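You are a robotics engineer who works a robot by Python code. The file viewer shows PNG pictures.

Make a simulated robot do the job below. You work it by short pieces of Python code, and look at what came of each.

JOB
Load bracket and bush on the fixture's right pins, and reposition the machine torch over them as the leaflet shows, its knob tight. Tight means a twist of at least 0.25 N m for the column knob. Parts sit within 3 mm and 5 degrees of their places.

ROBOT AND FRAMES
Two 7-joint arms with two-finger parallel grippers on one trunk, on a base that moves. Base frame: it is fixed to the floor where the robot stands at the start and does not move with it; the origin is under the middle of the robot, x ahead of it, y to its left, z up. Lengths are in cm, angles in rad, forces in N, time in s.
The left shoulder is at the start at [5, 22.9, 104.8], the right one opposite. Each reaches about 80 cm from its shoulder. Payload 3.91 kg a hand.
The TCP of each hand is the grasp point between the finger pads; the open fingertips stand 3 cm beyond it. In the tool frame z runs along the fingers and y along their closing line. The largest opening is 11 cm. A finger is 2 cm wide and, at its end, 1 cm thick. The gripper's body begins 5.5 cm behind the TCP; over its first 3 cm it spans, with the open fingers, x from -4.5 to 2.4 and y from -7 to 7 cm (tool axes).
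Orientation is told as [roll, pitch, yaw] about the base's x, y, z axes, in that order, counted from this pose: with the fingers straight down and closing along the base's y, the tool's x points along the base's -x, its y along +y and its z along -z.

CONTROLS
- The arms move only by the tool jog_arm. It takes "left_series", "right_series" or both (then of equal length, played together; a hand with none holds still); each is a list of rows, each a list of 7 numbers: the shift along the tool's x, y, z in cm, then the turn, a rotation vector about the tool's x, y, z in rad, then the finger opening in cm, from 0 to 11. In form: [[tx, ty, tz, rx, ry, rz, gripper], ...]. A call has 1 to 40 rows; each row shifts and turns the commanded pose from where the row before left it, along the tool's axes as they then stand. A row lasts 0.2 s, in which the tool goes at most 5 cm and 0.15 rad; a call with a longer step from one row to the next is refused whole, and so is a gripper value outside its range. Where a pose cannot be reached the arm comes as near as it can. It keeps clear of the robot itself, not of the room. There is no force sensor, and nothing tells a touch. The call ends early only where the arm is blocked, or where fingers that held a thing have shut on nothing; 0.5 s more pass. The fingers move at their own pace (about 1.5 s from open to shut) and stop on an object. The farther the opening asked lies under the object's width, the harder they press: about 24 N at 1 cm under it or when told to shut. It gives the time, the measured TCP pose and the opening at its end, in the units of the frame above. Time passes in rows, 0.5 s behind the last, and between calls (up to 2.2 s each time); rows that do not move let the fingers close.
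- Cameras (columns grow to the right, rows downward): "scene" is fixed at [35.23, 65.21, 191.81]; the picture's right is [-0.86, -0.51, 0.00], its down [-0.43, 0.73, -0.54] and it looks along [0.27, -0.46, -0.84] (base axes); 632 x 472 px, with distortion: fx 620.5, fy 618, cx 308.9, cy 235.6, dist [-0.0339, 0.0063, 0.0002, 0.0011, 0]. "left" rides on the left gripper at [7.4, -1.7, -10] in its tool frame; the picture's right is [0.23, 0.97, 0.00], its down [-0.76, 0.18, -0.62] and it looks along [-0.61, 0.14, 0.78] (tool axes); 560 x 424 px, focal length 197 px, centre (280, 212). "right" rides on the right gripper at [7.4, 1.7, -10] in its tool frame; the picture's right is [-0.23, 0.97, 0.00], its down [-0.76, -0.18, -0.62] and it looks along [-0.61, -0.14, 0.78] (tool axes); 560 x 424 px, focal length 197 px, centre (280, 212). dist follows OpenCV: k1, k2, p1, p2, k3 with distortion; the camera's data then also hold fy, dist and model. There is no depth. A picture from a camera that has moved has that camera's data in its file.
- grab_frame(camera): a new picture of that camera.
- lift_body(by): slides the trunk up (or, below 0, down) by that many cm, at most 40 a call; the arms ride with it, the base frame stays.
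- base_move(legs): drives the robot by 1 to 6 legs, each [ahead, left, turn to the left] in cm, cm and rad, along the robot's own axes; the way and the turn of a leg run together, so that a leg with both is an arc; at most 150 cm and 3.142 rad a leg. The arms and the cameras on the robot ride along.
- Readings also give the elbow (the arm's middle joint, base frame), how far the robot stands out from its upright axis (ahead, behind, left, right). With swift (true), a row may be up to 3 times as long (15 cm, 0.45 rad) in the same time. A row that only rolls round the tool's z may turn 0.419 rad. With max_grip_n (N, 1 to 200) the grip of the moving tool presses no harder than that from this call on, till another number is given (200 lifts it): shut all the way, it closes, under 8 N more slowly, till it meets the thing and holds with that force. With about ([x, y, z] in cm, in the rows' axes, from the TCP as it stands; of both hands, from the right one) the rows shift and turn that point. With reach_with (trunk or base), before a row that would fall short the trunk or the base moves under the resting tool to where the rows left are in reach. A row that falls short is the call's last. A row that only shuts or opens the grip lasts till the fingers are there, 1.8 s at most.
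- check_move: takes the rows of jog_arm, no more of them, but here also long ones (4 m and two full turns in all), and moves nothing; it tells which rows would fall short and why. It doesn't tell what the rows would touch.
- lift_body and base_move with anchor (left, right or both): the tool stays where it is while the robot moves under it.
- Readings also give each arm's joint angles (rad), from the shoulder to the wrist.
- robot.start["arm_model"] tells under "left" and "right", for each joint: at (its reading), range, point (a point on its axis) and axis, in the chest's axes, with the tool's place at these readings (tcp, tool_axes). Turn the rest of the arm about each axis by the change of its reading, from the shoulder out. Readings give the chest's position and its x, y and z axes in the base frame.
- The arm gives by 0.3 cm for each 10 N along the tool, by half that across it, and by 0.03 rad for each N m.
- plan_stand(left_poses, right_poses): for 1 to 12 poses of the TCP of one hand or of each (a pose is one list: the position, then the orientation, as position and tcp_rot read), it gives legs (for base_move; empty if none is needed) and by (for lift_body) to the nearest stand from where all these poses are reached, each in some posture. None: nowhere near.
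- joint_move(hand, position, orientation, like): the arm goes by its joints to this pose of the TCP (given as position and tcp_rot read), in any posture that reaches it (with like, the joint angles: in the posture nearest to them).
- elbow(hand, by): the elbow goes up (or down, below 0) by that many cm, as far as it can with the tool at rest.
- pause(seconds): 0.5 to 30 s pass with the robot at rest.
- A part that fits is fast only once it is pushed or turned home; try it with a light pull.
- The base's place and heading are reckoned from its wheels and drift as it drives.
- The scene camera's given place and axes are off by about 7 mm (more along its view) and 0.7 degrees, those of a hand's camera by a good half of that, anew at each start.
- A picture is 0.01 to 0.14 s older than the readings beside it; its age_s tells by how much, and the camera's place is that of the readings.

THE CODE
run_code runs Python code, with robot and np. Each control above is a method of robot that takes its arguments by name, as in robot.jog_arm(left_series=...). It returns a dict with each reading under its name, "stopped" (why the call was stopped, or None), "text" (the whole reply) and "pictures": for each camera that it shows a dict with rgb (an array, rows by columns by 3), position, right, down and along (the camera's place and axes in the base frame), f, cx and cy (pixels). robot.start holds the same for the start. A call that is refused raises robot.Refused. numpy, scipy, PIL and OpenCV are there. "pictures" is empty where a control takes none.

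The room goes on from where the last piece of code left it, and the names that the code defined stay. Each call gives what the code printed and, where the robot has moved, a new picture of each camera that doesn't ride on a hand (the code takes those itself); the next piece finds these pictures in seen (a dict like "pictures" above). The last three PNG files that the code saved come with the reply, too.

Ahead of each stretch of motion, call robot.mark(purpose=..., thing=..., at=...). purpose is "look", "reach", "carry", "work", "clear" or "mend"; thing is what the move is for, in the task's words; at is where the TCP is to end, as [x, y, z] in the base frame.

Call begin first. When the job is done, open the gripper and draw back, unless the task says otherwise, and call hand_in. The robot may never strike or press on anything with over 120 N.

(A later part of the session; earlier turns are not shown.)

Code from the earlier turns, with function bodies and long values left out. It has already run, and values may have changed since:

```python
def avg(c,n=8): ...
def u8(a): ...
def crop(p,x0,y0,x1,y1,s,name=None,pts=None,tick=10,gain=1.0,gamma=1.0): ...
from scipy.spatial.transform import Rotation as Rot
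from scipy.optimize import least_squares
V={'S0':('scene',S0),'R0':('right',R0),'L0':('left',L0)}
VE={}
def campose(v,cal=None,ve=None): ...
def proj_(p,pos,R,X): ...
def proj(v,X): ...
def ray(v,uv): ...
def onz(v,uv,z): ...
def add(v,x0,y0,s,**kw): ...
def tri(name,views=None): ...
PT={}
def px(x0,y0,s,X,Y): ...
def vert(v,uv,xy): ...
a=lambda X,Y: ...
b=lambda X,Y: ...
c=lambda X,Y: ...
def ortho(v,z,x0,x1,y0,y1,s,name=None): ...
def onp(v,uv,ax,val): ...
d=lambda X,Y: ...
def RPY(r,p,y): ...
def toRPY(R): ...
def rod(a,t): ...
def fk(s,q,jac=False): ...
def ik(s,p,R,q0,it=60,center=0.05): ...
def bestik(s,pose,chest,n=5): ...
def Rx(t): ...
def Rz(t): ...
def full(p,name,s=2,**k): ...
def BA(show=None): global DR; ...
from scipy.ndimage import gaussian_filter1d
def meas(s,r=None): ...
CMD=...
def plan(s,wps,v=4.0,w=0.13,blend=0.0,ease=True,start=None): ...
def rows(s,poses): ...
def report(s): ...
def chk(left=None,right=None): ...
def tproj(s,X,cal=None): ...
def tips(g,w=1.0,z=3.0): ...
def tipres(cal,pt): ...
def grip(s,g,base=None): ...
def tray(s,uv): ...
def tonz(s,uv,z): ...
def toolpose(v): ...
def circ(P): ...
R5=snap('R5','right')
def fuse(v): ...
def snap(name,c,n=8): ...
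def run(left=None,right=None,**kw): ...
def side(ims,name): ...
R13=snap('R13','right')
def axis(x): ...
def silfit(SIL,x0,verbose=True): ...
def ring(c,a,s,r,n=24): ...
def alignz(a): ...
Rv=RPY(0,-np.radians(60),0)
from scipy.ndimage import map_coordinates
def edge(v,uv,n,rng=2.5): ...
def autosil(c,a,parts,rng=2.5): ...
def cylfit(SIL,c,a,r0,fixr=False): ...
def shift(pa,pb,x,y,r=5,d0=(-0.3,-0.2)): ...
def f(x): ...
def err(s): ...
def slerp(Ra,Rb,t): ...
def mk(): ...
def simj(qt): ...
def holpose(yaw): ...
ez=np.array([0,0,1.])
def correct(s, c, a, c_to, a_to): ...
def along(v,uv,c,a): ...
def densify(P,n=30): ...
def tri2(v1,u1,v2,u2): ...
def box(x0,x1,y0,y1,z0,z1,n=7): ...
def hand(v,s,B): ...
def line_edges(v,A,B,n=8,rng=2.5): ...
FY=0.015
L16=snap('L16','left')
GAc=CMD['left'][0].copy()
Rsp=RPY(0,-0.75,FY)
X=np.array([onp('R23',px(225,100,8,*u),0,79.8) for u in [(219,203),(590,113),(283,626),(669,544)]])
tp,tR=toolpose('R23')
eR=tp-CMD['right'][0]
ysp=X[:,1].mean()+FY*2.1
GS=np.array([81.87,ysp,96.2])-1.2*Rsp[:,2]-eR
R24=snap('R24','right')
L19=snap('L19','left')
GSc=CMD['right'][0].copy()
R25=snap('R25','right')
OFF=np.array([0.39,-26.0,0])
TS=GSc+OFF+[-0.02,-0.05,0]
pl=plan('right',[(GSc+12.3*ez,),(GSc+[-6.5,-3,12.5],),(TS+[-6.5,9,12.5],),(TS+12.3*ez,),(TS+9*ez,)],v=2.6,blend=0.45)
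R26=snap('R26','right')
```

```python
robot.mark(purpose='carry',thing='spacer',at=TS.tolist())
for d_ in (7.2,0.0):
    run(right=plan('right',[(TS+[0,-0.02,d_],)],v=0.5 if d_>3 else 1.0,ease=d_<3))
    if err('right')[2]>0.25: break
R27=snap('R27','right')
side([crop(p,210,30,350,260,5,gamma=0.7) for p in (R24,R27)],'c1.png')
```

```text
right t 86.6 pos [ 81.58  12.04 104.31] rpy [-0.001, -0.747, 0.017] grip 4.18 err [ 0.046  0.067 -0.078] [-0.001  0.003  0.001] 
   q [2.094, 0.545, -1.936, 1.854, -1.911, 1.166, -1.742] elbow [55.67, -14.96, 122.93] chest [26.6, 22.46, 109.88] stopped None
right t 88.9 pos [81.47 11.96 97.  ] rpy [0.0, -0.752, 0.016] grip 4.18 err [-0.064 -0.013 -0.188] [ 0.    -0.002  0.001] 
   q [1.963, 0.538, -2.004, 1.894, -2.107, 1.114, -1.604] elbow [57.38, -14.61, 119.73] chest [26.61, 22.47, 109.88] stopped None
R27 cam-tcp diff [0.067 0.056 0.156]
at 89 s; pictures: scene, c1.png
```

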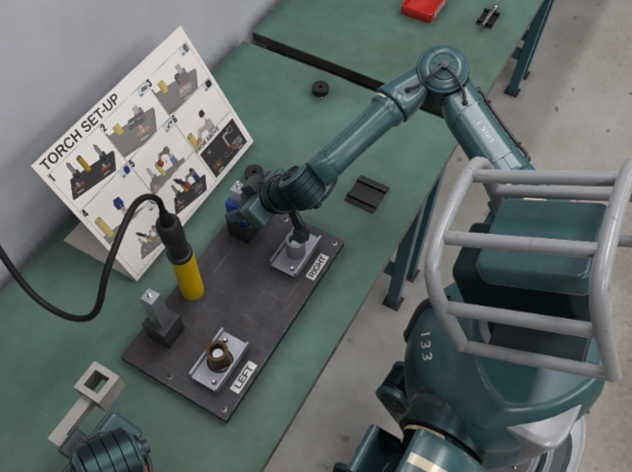

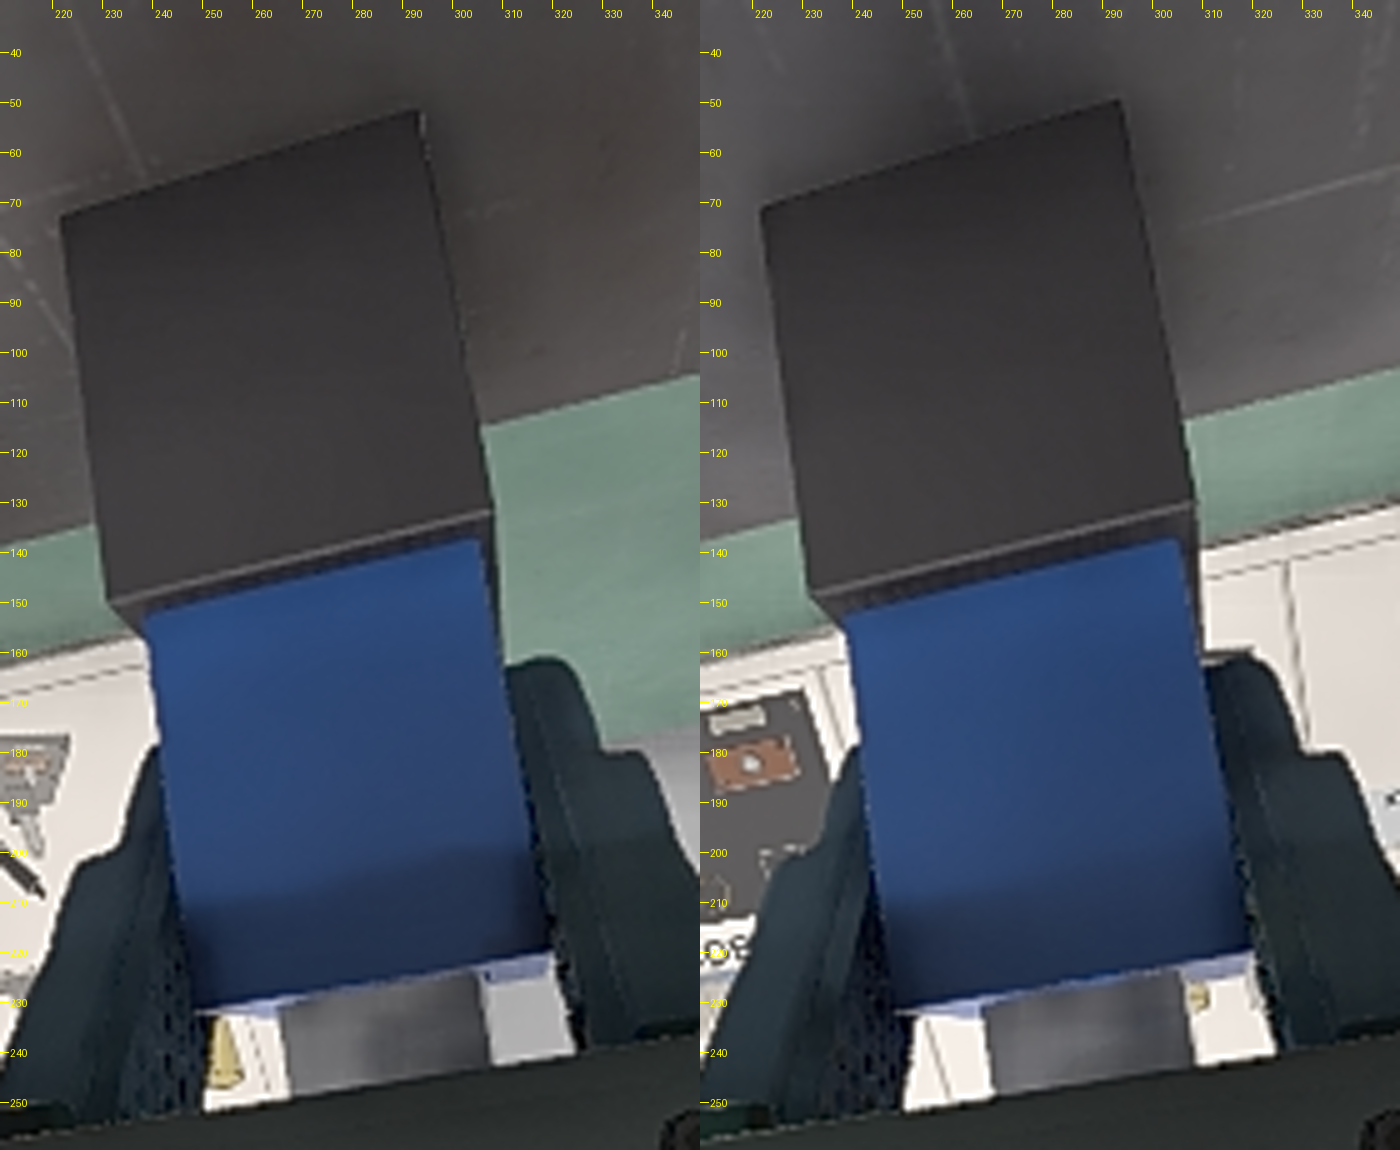

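```python
p,R,g=CMD['right']; p=p-0.15*ez
run(right=[(p,R,0),(p,R,0),(p,R,6.5)])
robot.mark(purpose='clear',thing='spacer',at=[78,-3,106])
Rw=RPY(0,-0.7,0.3)
run(right=plan('right',[(p-8.5*R[:,2],),([75,5,105],),([78,-3,106],Rw,6.5)],v=3,blend=0.6))
TA=GAc+OFF
pl=plan('left',[([69.5,24,109.3],),(TA+7.3*ez,),(TA+4.4*ez,)],v=3.3,blend=0.45)
r=chk(left=pl)
for p,R,g in pl: print(np.round(p-GAc+[81.87,37.96,98.45],1),end=' ')
if 'every row' in r['text']:
    robot.mark(purpose='carry',thing='torch arm',at=(TA+4.4*ez).tolist())
    run(left=pl)
    L21=snap('L21','left'); R28=snap('R28','right'); S13=snap('S13','scene')
    side([crop(p,100,40,300,250,4) for p in (L16,L21)],'c1.png')
    full(R28,'c2.png',pts=proj('R28',[PT[k] for k in PT if k[:2] not in('br','fl','hu','el')]))
    crop(S13,205,150,275,250,9,'c3.png')
```

```text
right t 90.0 pos [81.44 11.92 96.78] rpy [0.0, -0.75, 0.015] grip 6.47 err [-0.094 -0.053 -0.258] [0. 0. 0.] 
   q [1.96, 0.538, -2.004, 1.894, -2.112, 1.114, -1.6] elbow [57.58, -14.79, 119.55] chest [26.61, 22.47, 109.88] stopped None
right t 92.7 pos [ 77.89  -2.98 105.91] rpy [0.004, -0.702, 0.296] grip 6.47 err [-0.11  0.02 -0.09] [ 0.004 -0.001 -0.001] 
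   q [2.192, 1.11, -1.962, 1.988, -1.651, 1.026, -2.506] elbow [44.4, -27.59, 118.37] chest [26.6, 22.47, 109.91] stopped None
18 rows: every row is in reach
[ 76.1  53.5 105.6] [ 76.   51.2 105.6] [ 76.   48.2 105.6] [ 76.   45.1 105.6] [ 75.9  42.1 105.6] [ 75.9  39.  105.7] [ 75.8  36.  105.7] [ 75.8  32.9 105.7] [ 75.8  29.8 105.7] [ 75.7  26.8 105.8] [ 75.7  23.7 105.8] [ 75.7  20.7 105.8] [ 75.7  17.7 105.8] [ 76.7  15.2 105.8] [ 79.2  13.6 105.8] [ 81.5  12.4 105.4] [ 82.2  12.  103.8] [ 82.3  12.  102.8] left t 96.8 pos [ 76.12  20.47 106.22] rpy [0.0, -0.5, 0.015] grip 1.82 err [-0.053  0.102 -0.084] [0. 0. 0.] 
   q [2.068, 0.192, -1.737, 1.609, -1.583, 1.412, -1.709] elbow [58.94, 49.19, 124.16] chest [26.6, 22.45, 109.83] stopped None
L21 cam-tcp diff [-0.002  0.039 -0.024]
R28 cam-tcp diff [ 0.069 -0.002 -0.013]
at 97 s; pictures: scene, c1.png, c2.png, c3.png
```

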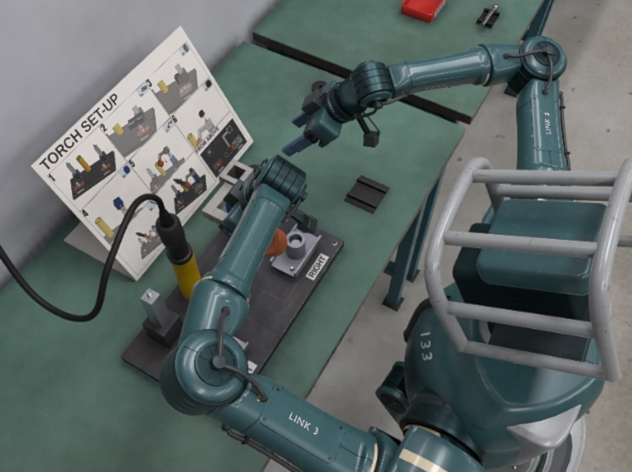

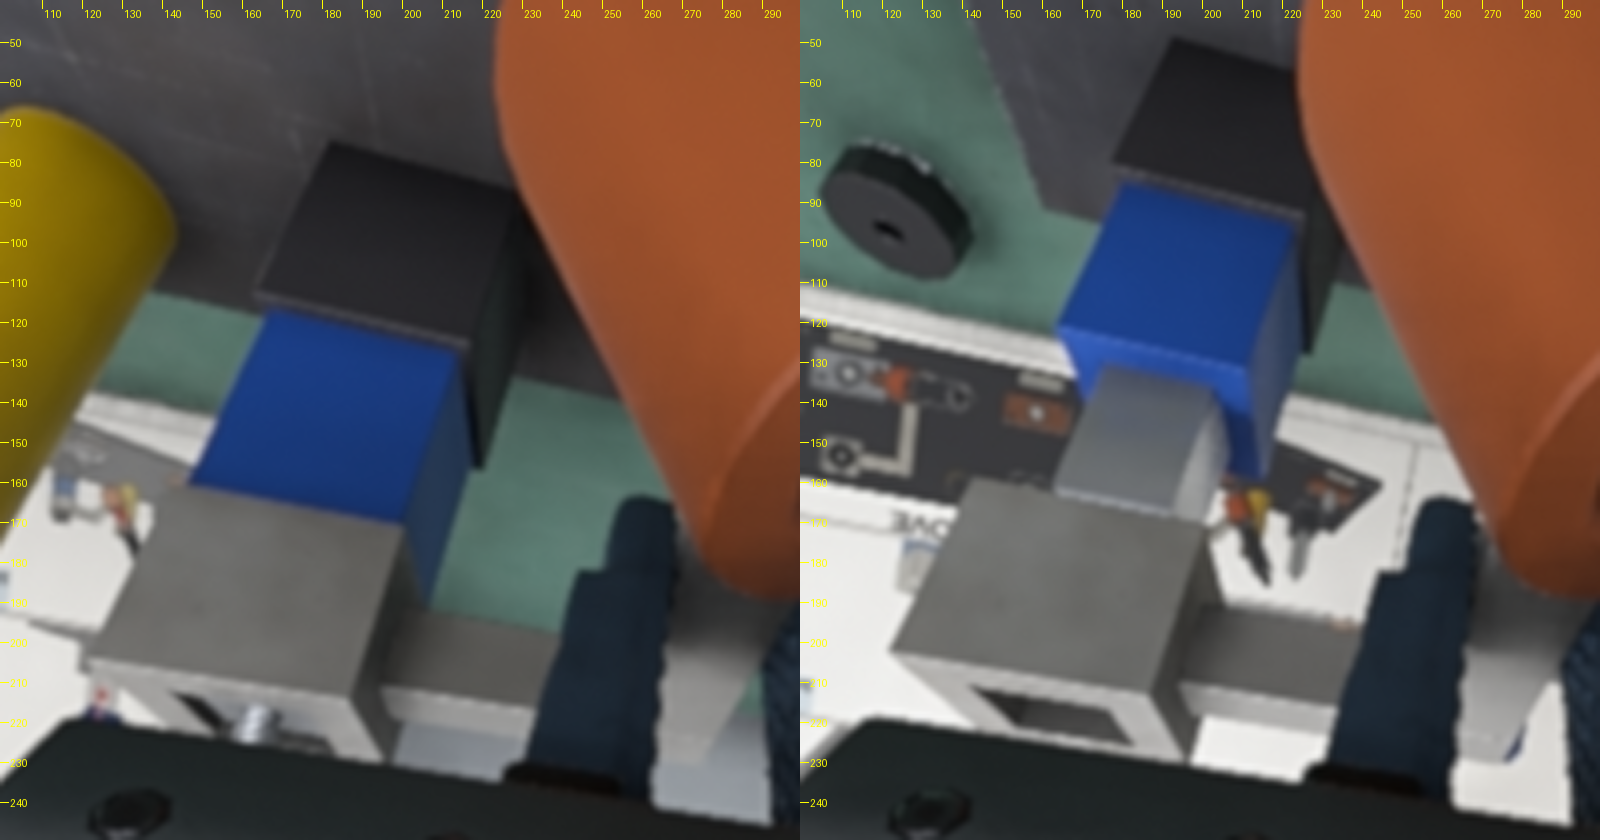

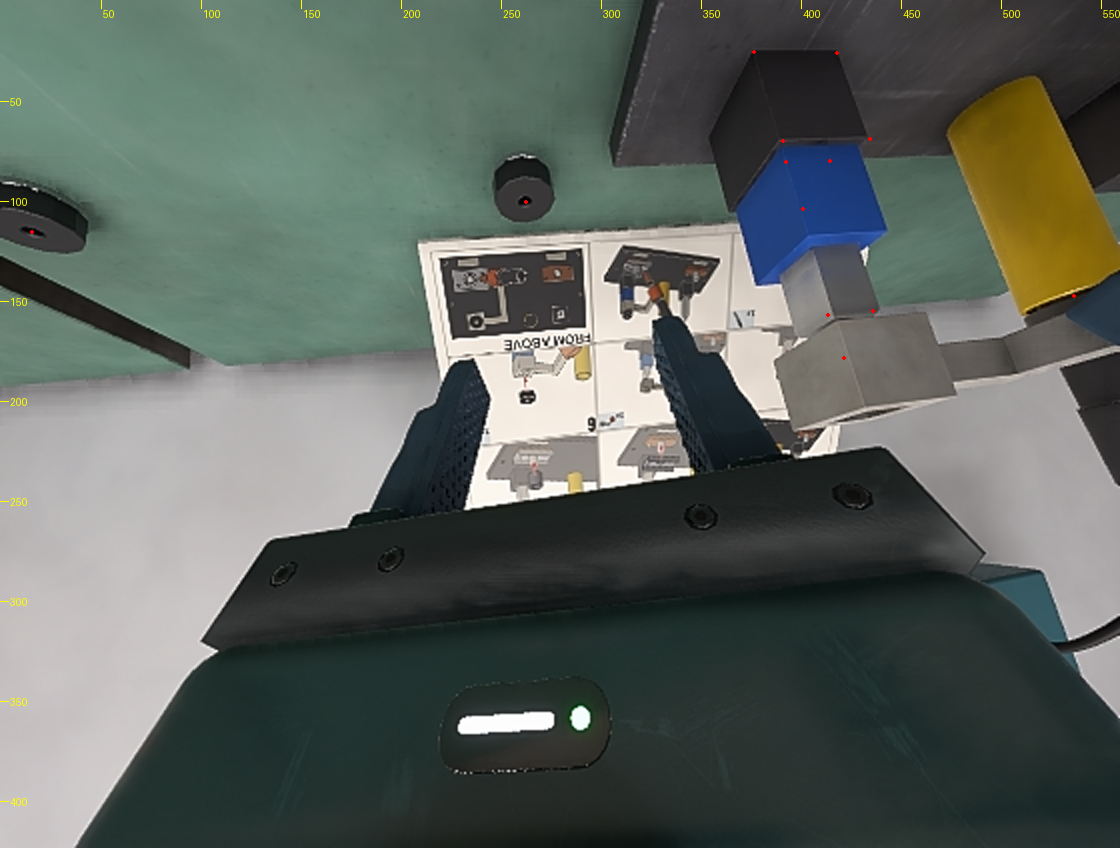

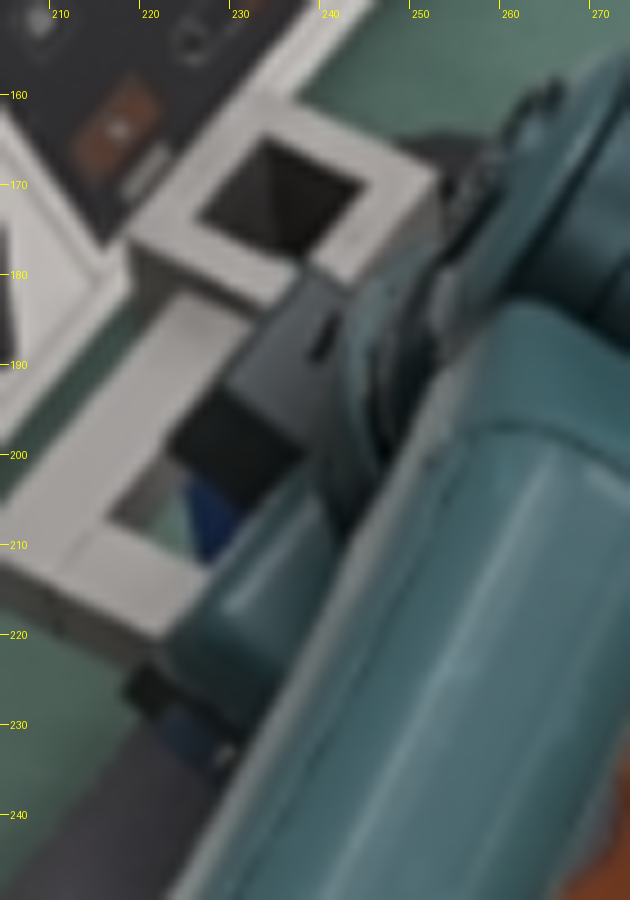

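```python
def edge(v,uv,n,rng=2.5,thr=6):
    im=V[v][1]['rgb']; t=np.arange(-rng-1.5,rng+1.51,0.1); tang=np.array([-n[1],n[0]]); pr=0
    for k in (-1,0,1):
        P=uv+np.outer(t,n)+k*tang
        if P[:,0].min()<1 or P[:,1].min()<1 or P[:,0].max()>im.shape[1]-2 or P[:,1].max()>im.shape[0]-2: return None
        pr=pr+np.array([map_coordinates(im[...,c],[P[:,1],P[:,0]],order=1) for c in range(3)])/3
    g=np.linalg.norm(gaussian_filter1d(pr,6,axis=1,order=1,mode='nearest'),axis=0)*10
    g[np.abs(t)>rng]=0; i=g.argmax()
    if g[i]<thr or abs(t[i])>rng-0.15: return None
    return uv+t[i]*n
def hits(o,X,B):
    c,R,hs=B; a=R.T@(o-c); d=R.T@(X-o); hs=np.array(hs)-0.02
    with np.errstate(divide='ignore'): t1=(-hs-a)/d; t2=(hs-a)/d
    lo=np.minimum(t1,t2).max(); hi=np.maximum(t1,t2).min(); return lo<hi and lo<0.999 and hi>0
def box_obs(v,B,occ=(),rng=2.5,n=6):
    c,R,hs=B; o,_=campose(v); out=[]
    for ax in range(3):
        i,j=[k for k in range(3) if k!=ax]
        for si in(1,-1):
            for sj in(1,-1):
                for t in np.linspace(-0.8,0.8,n):
                    x=np.zeros(3); x[ax]=t*hs[ax]; x[i]=si*hs[i]; x[j]=sj*hs[j]; X=c+R@x
                    if any(hits(o,X,b) for b in (B,)+tuple(occ)): continue
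                    uv,uv2=proj(v,[X,X+0.1*R[:,ax]]); tt=(uv2-uv)/np.linalg.norm(uv2-uv); nn=np.array([tt[1],-tt[0]])
                    e=edge(v,uv,nn,rng)
                    if e is not None: out.append((v,x/np.array(hs),e,nn))
    return out
def ores(O,B):
    c,R,hs=B; r=[]
    for v in sorted({o[0] for o in O}):
        L=[o for o in O if o[0]==v]; X=c+(np.array([o[1] for o in L])*hs)@R.T
        r.append(((proj(v,X)-np.array([o[2] for o in L]))*np.array([o[3] for o in L])).sum(1))
    return np.concatenate(r)
RF=Rz(FY); CR=np.array([82.25,11.98,0])
ped=(CR+[0,0,90.8],RF,np.array([2.35,2.35,2.74])); spc=(CR+[0,0,96.0],RF,np.array([2.1,2.1,2.46])); hub=(CR+[0,0,104.75],RF,np.array([2.22,2.22,2.0]))
def fitview(v,Bs,occ):
    for it in range(2):
        Os=[box_obs(v,B,tuple(b for b in Bs+occ if b is not B),rng=2.5 if it==0 else 1.5) for B in Bs]
        f=lambda x:np.r_[np.concatenate([ores(O,(B[0]-x,B[1],B[2])) for O,B in zip(Os,Bs)])/0.5,x/0.07]
        s=least_squares(f,np.zeros(3),loss='cauchy'); VE[v]=VE.get(v,np.zeros(6))+np.r_[s.x,0,0,0]
    print(v,'view shift',VE[v][:3],np.median(np.abs(s.fun))*.5,len(s.fun)); return sum(Os,[])
def fitbox(vs,B,occ=(),rot=True,size=False):
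    for it in range(2):
        O=sum([box_obs(v,B,occ,rng=3 if it==0 else 1.5) for v in vs],[])
        mk=lambda x:(B[0]+x[:3],Rot.from_rotvec(x[3:6]).as_matrix()@B[1],B[2]+x[[6,6,7]])
        f=lambda x:np.r_[ores(O,mk(x))/0.4,x[3:6]/(0.05 if rot else 1e-4),x[6:]/(0.1 if size else 1e-4)]
        s=least_squares(f,np.zeros(8),loss='soft_l1' if it==0 else 'cauchy',x_scale='jac'); B=mk(s.x)
    print('box',B[0],Rot.from_matrix(B[1]).as_rotvec(),B[2],np.median(np.abs(s.fun))*.4,len(O)); return B,O
O1=fitview('L21',[ped,spc],[hub]); O2=fitview('R28',[ped,spc],[hub])
sp2,_=fitbox(['L21','R28'],spc,(hub,ped),rot=False,size=True); pd2,_=fitbox(['L21','R28'],ped,(hub,spc),rot=False,size=True)
hb,O3=fitbox(['L21','R28'],hub,size=True)
hb_s,_=fitbox(['L21','R28','S13'],hub,size=True)
side([crop(L21,110,40,250,240,5,pts=[o[2] for o in O1+O3 if o[0]=='L21']),crop(R28,345,15,490,220,5,pts=[o[2] for o in O2+O3 if o[0]=='R28'])],'c1.png')
```

```text
L21 view shift [-0.03   0.016  0.086] 0.24257030752809267 69
R28 view shift [ 0.092  0.113 -0.017] 0.18662608974569422 78
box [82.278 11.979 95.985] [ 0.    -0.     0.015] [2.075 2.075 2.455] 0.15451738649586388 88
box [82.256 11.986 90.731] [-0.    -0.     0.015] [2.364 2.364 2.674] 0.07873388064670912 61
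box [ 82.201  12.051 104.803] [-0.008 -0.017  0.003] [2.227 2.227 1.962] 0.179088750520666 95
box [ 82.207  12.056 104.798] [-0.009 -0.017  0.004] [2.229 2.229 1.961] 0.25071247396273627 136
at 97 s; pictures: c1.png
```

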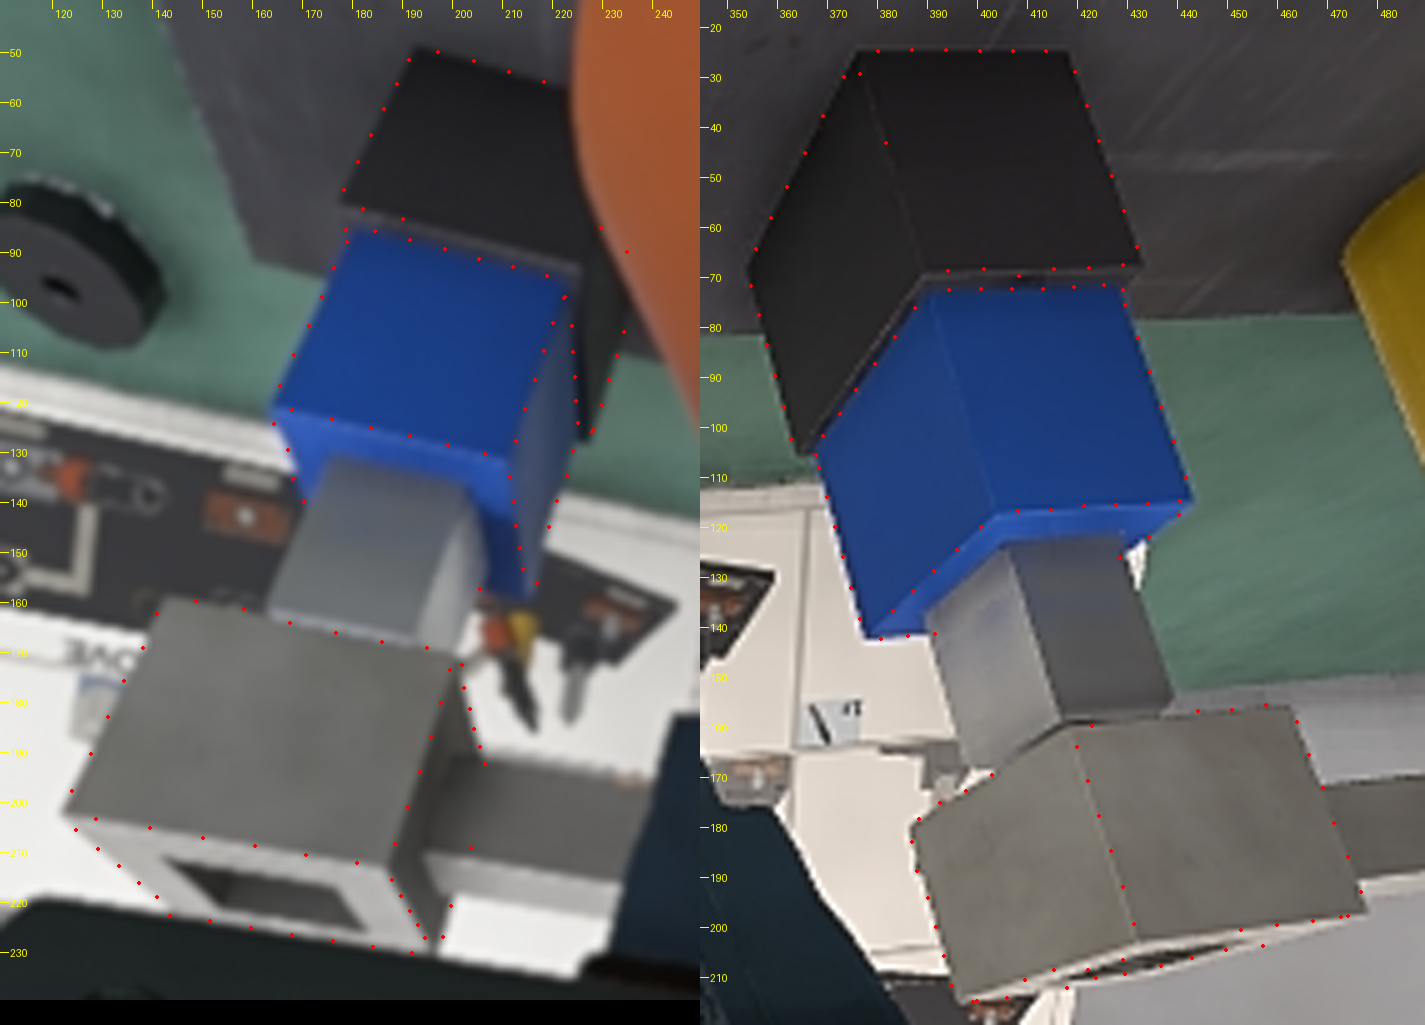

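```python
Q=Rot.from_rotvec([0.007,0.016,0.005]).as_matrix()
p,R,g=CMD['left']; pN=np.array([82.255,11.985,hb[0][2]])+Q@(p-hb[0]); RN=Q@R; print(pN-p)
robot.mark(purpose='carry',thing='torch arm',at=(pN-4.5*ez).tolist())
run(left=plan('left',[(pN-0.3*ez,RN),(pN-2.0*ez,)],v=0.45,w=0.01,ease=False))
if err('left')[2]<0.25:
    run(left=plan('left',[(pN-4.5*ez,)],v=0.8))
L22=snap('L22','left'); R29=snap('R29','right')
side([crop(p,100,40,300,250,4) for p in (L16,L22)],'c1.png')
crop(R29,345,15,520,220,5,'c2.png')
```

```text
[ 0.038 -0.107  0.155]
left t 98.3 pos [ 76.26  20.31 104.42] rpy [0.008, -0.481, 0.012] grip 1.82 err [ 0.049  0.049 -0.039] [-0.     0.003 -0.004] 
   q [2.039, 0.185, -1.754, 1.609, -1.593, 1.4, -1.703] elbow [59.5, 49.18, 123.52] chest [26.61, 22.45, 109.83] stopped None
left t 99.7 pos [ 76.19  20.26 101.96] rpy [0.002, -0.486, 0.013] grip 1.82 err [-0.021 -0.001  0.001] [-0.005 -0.002 -0.006] 
   q [2.004, 0.187, -1.782, 1.641, -1.639, 1.363, -1.663] elbow [59.78, 48.91, 122.45] chest [26.59, 22.46, 109.83] stopped None
L22 cam-tcp diff [0.215 0.106 0.022]
R29 cam-tcp diff [ 0.074  0.032 -0.015]
at 100 s; pictures: scene, c1.png, c2.png
```

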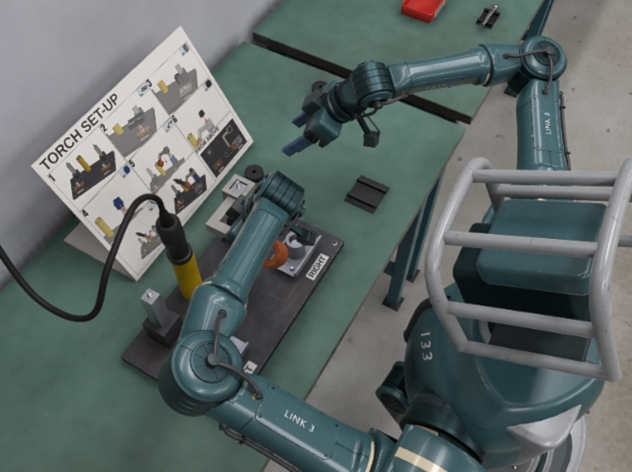

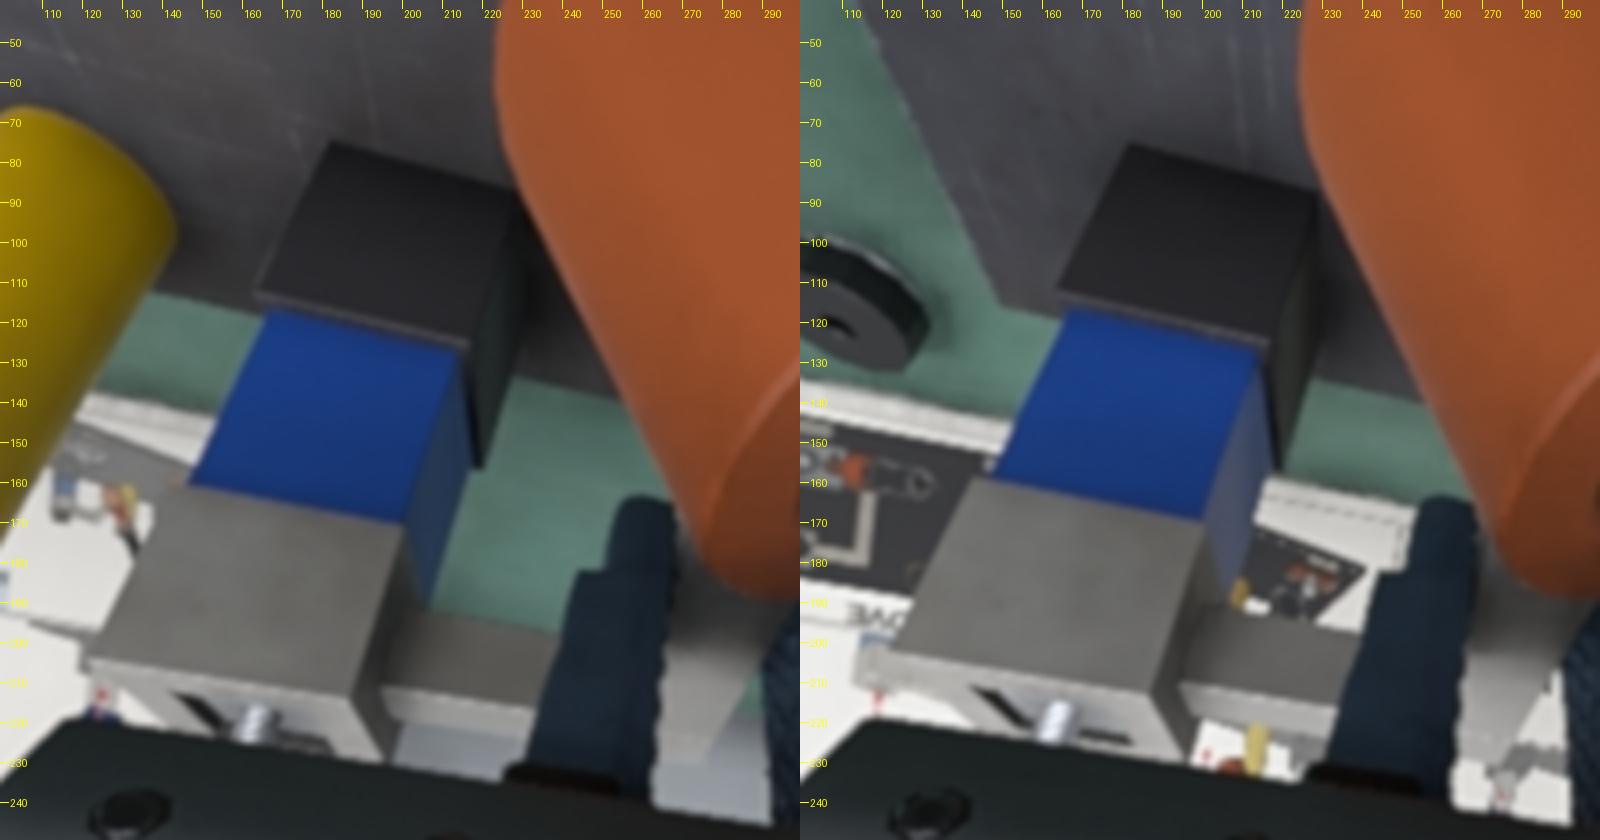

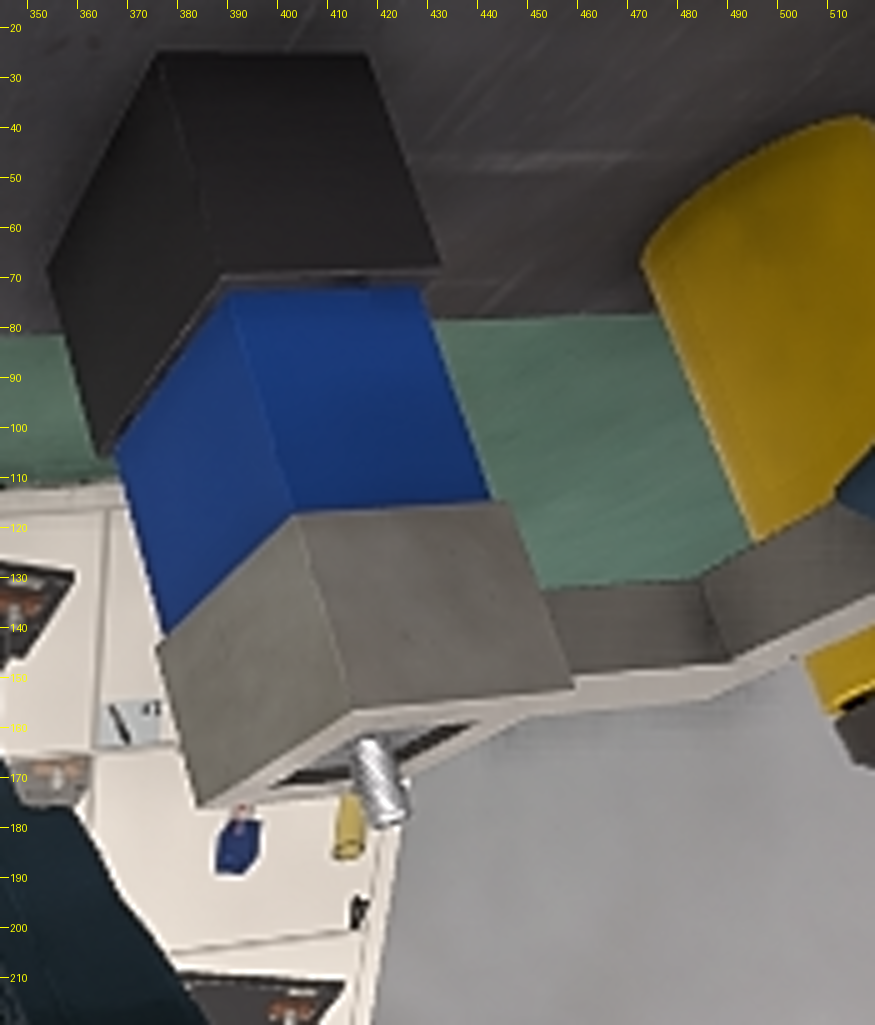

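```python
p,R,g=CMD['left']
Rt=Rz(-0.68)@Rv; GT=np.array([83.0,28.5,101.29+3.7])-0.8*Rt[:,2]; preT=GT-8*Rt[:,2]+[0,0,0.7]
robot.mark(purpose='clear',thing='torch arm',at=preT.tolist())
run(left=[(p,R,3.8)])
pL=plan('left',[(p+[-1,0,8],),([72.5,29,112],slerp(R,Rt,0.6),6),(preT,Rt,7)],v=3,w=0.11,blend=0.6)
Rk=RPY(0,0,-0.3)
pR=plan('right',[([87,-1.9,101],slerp(Rw,Rk,0.85)),([89.25,-1.66,95],Rk,6.5)],v=3,w=0.11,blend=0.7)
r=chk(left=pL,right=pR)
if 'every row' in r['text']:
    robot.mark(purpose='reach',thing='column knob',at=[89.25,-1.66,95])
    run(left=pL,right=pR)
    R30=snap('R30','right'); L23=snap('L23','left')
    full(R30,'c1.png',pts=proj('R30',[PT[k] for k in PT if k[:2] not in('br','fl','hu','el')]))
    crop(R30,240,110,330,200,11,'c2.png',gamma=0.7)
    full(L23,'c3.png',pts=proj('L23',[PT[k] for k in PT if k[:2] not in('br','fl','hu','el')]))
```

```text
left t 100.5 pos [ 76.21  20.42 101.96] rpy [0.009, -0.48, 0.018] grip 3.78 err [-0.001  0.159  0.001] [0.001 0.004 0.002] 
   q [2.002, 0.18, -1.784, 1.63, -1.635, 1.372, -1.66] elbow [60.01, 48.73, 122.06] chest [26.58, 22.45, 109.83] stopped None
13 rows: every row is in reach
left t 103.6 pos [ 76.98  33.42 110.01] rpy [0.011, -1.045, -0.684] grip 6.99 err [-0.094  0.128 -0.08 ] [ 0.006 -0.002  0.006] 
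   q [1.957, 0.97, -1.676, 2.094, -1.871, 0.742, -2.445] elbow [49.85, 70.0, 116.78] chest [26.59, 22.45, 109.81] stopped None
right t 103.6 pos [89.06 -1.76 94.88] rpy [-0.001, -0.001, -0.299] grip 6.47 err [-0.19 -0.1  -0.12] [-0.001 -0.001  0.001] 
   q [1.805, 0.386, -1.997, 0.812, -1.183, 1.484, -2.484] elbow [60.48, -10.6, 115.58] chest [26.59, 22.45, 109.81] stopped None
R30 cam-tcp diff [ 0.085 -0.081  0.039]
L23 cam-tcp diff [-0.098 -0.031  0.019]
at 104 s; pictures: scene, c1.png, c2.png, c3.png
```

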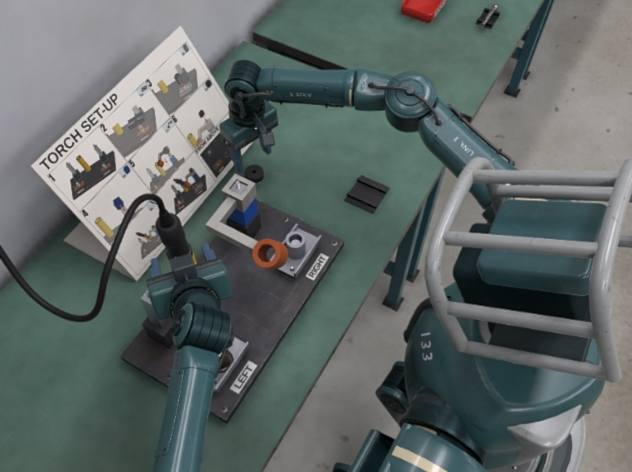

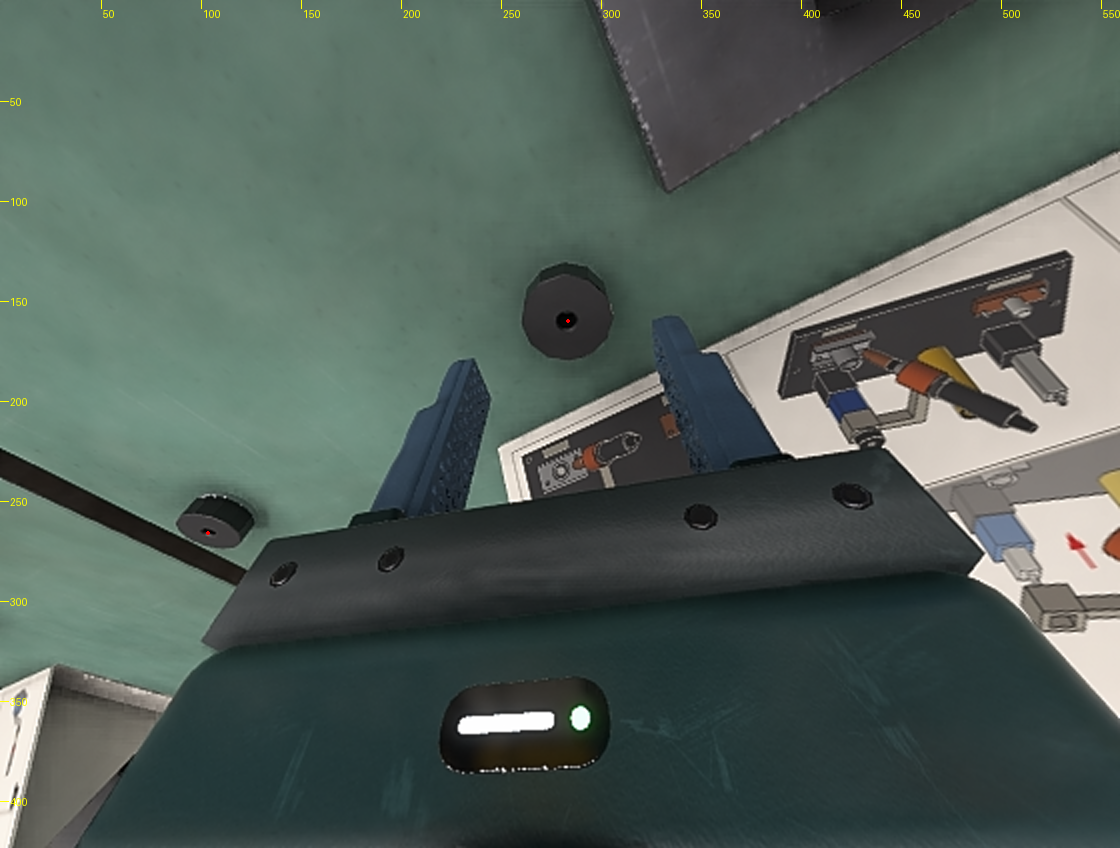

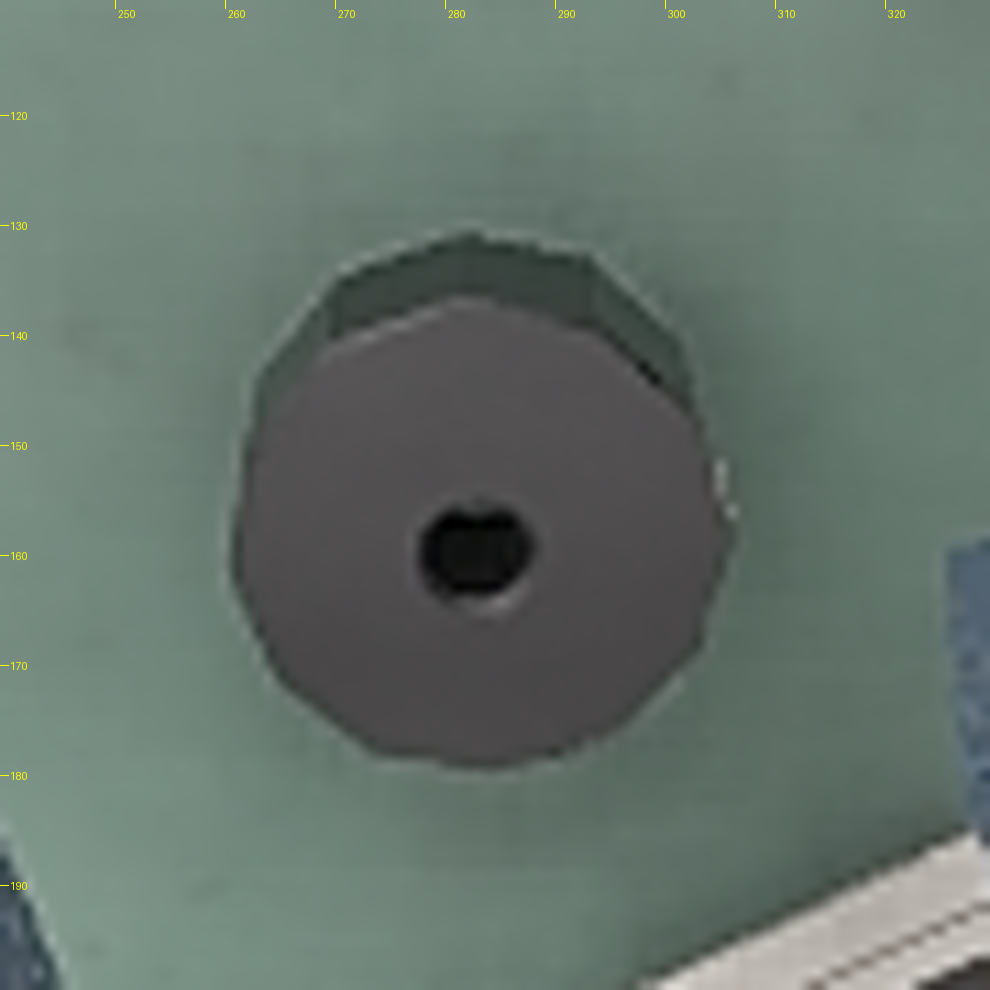

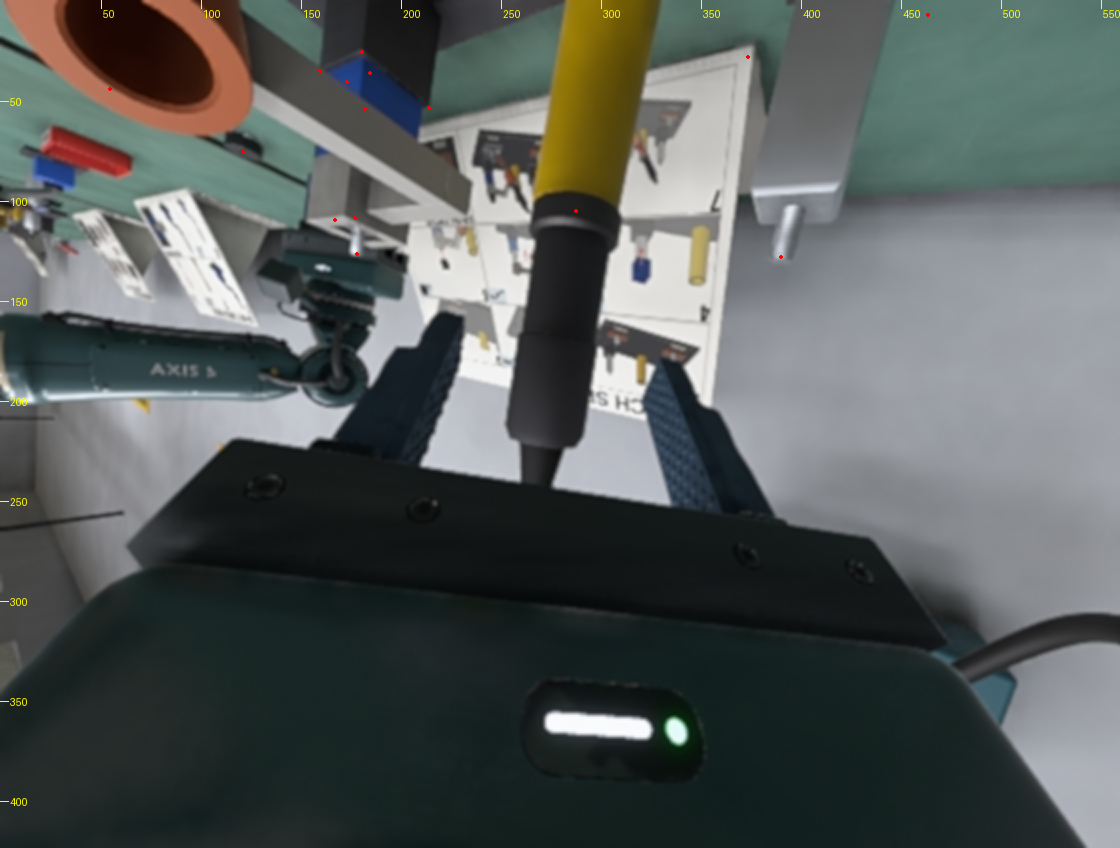

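```python
top=[(468,295),(592,329),(688,412),(735,530),(704,650),(618,730),(490,769),(375,752),(278,682),(233,575),(250,450),(333,345)]
bot=[(474,236),(587,259),(678,346),(345,278),(260,376)]
print('boss',onz('R30',px(240,110,11,477,555),88.14))
for z in (87.4,87.6,87.8,88.0):
    X=np.array([onz('R30',px(240,110,11,*u),z) for u in top]); cc,rr=circ(X); ang=np.angle(np.mean(np.exp(12j*np.arctan2(X[:,1]-cc[1],X[:,0]-cc[0]))))/12; print(z,cc,2*rr,ang)
for z in (85.8,86.0,86.2):
    X=np.array([onz('R30',px(240,110,11,*u),z) for u in bot]); print(z,np.linalg.norm(X[:,:2]-[89.17,-1.7],axis=1))
def poly(z,r,a0_=0): t=a0_+np.arange(12)*np.pi/6; return np.c_[89.2+r*np.cos(t),-1.67+r*np.sin(t),np.full(12,z)]
PP=np.r_[poly(87.7,2.15,ang),poly(86.1,2.15,ang),[[89.2,-1.67,88.14]]]
side([crop(R13,212,102,250,142,14,pts=proj('R13',PP),gamma=0.6),crop(R5,450,218,512,268,10,pts=proj('R5',PP),gamma=0.6)],'c1.png')
side([crop(R28,240,70,285,118,12,pts=proj('R28',PP),gamma=0.6),crop(R30,82,238,134,282,12,gamma=0.6)],'c2.png')
```

```text
boss [89.185 -1.741 88.14 ]
87.4 [89.479 -1.873] 4.30612887859529 0.07897489144244361
87.6 [89.399 -1.83 ] 4.257158865366801 0.07897489144243648
87.8 [89.32  -1.787] 4.208188852141297 0.0789748914424084
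88.0 [89.24  -1.743] 4.159218838922818 0.07897489144240653
85.8 [1.808 1.862 1.962 1.865 2.039]
86.0 [1.869 1.911 1.976 1.91  2.045]
86.2 [1.929 1.96  1.992 1.955 2.054]
at 104 s; pictures: c1.png, c2.png
```

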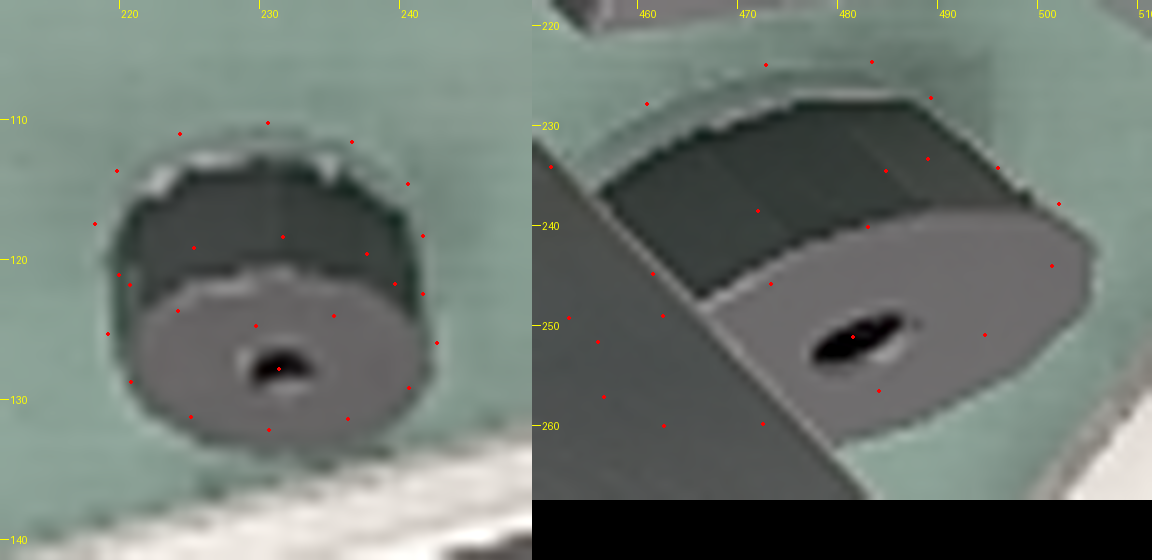

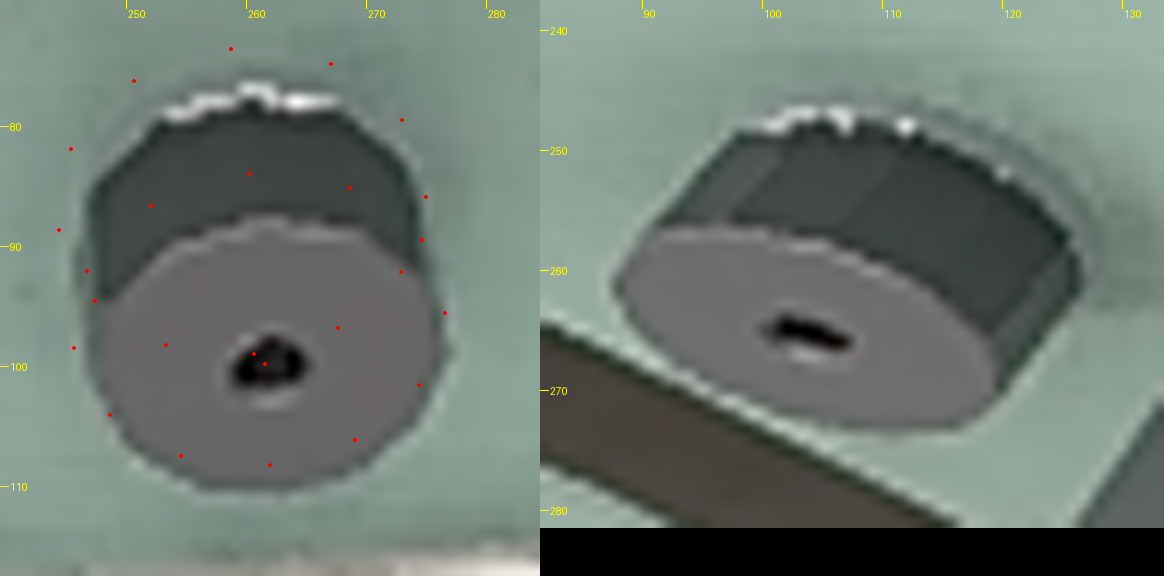

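```python
eR=toolpose('R30')[0]-CMD['right'][0]; print(eR)
Rk=RPY(0,0,-0.183); GK=np.array([89.17,-1.705,89.65])-eR
robot.mark(purpose='reach',thing='column knob',at=GK.tolist())
run(right=grip('right',0,plan('right',[(GK+2*ez,Rk,6),(GK,Rk,5.5)],v=2.2,blend=0.3)))
R31=snap('R31','right')
crop(R31,225,130,340,245,9,'c2.png',gamma=0.7,pts=tproj('right',[[0,0,1.47]]))
```

```text
[-0.14  -0.131 -0.099]
right t 105.8 pos [89.26 -1.63 89.58] rpy [-0.002, 0.0, -0.18] grip 3.99 err [-0.05  -0.056 -0.169] [-0.002  0.     0.003] 
   q [1.712, 0.386, -1.993, 0.815, -1.22, 1.4, -2.594] elbow [60.58, -10.55, 113.06] chest [26.58, 22.45, 109.81] stopped None
R31 cam-tcp diff [0.031 0.007 0.023]
at 106 s; pictures: scene, c2.png
```

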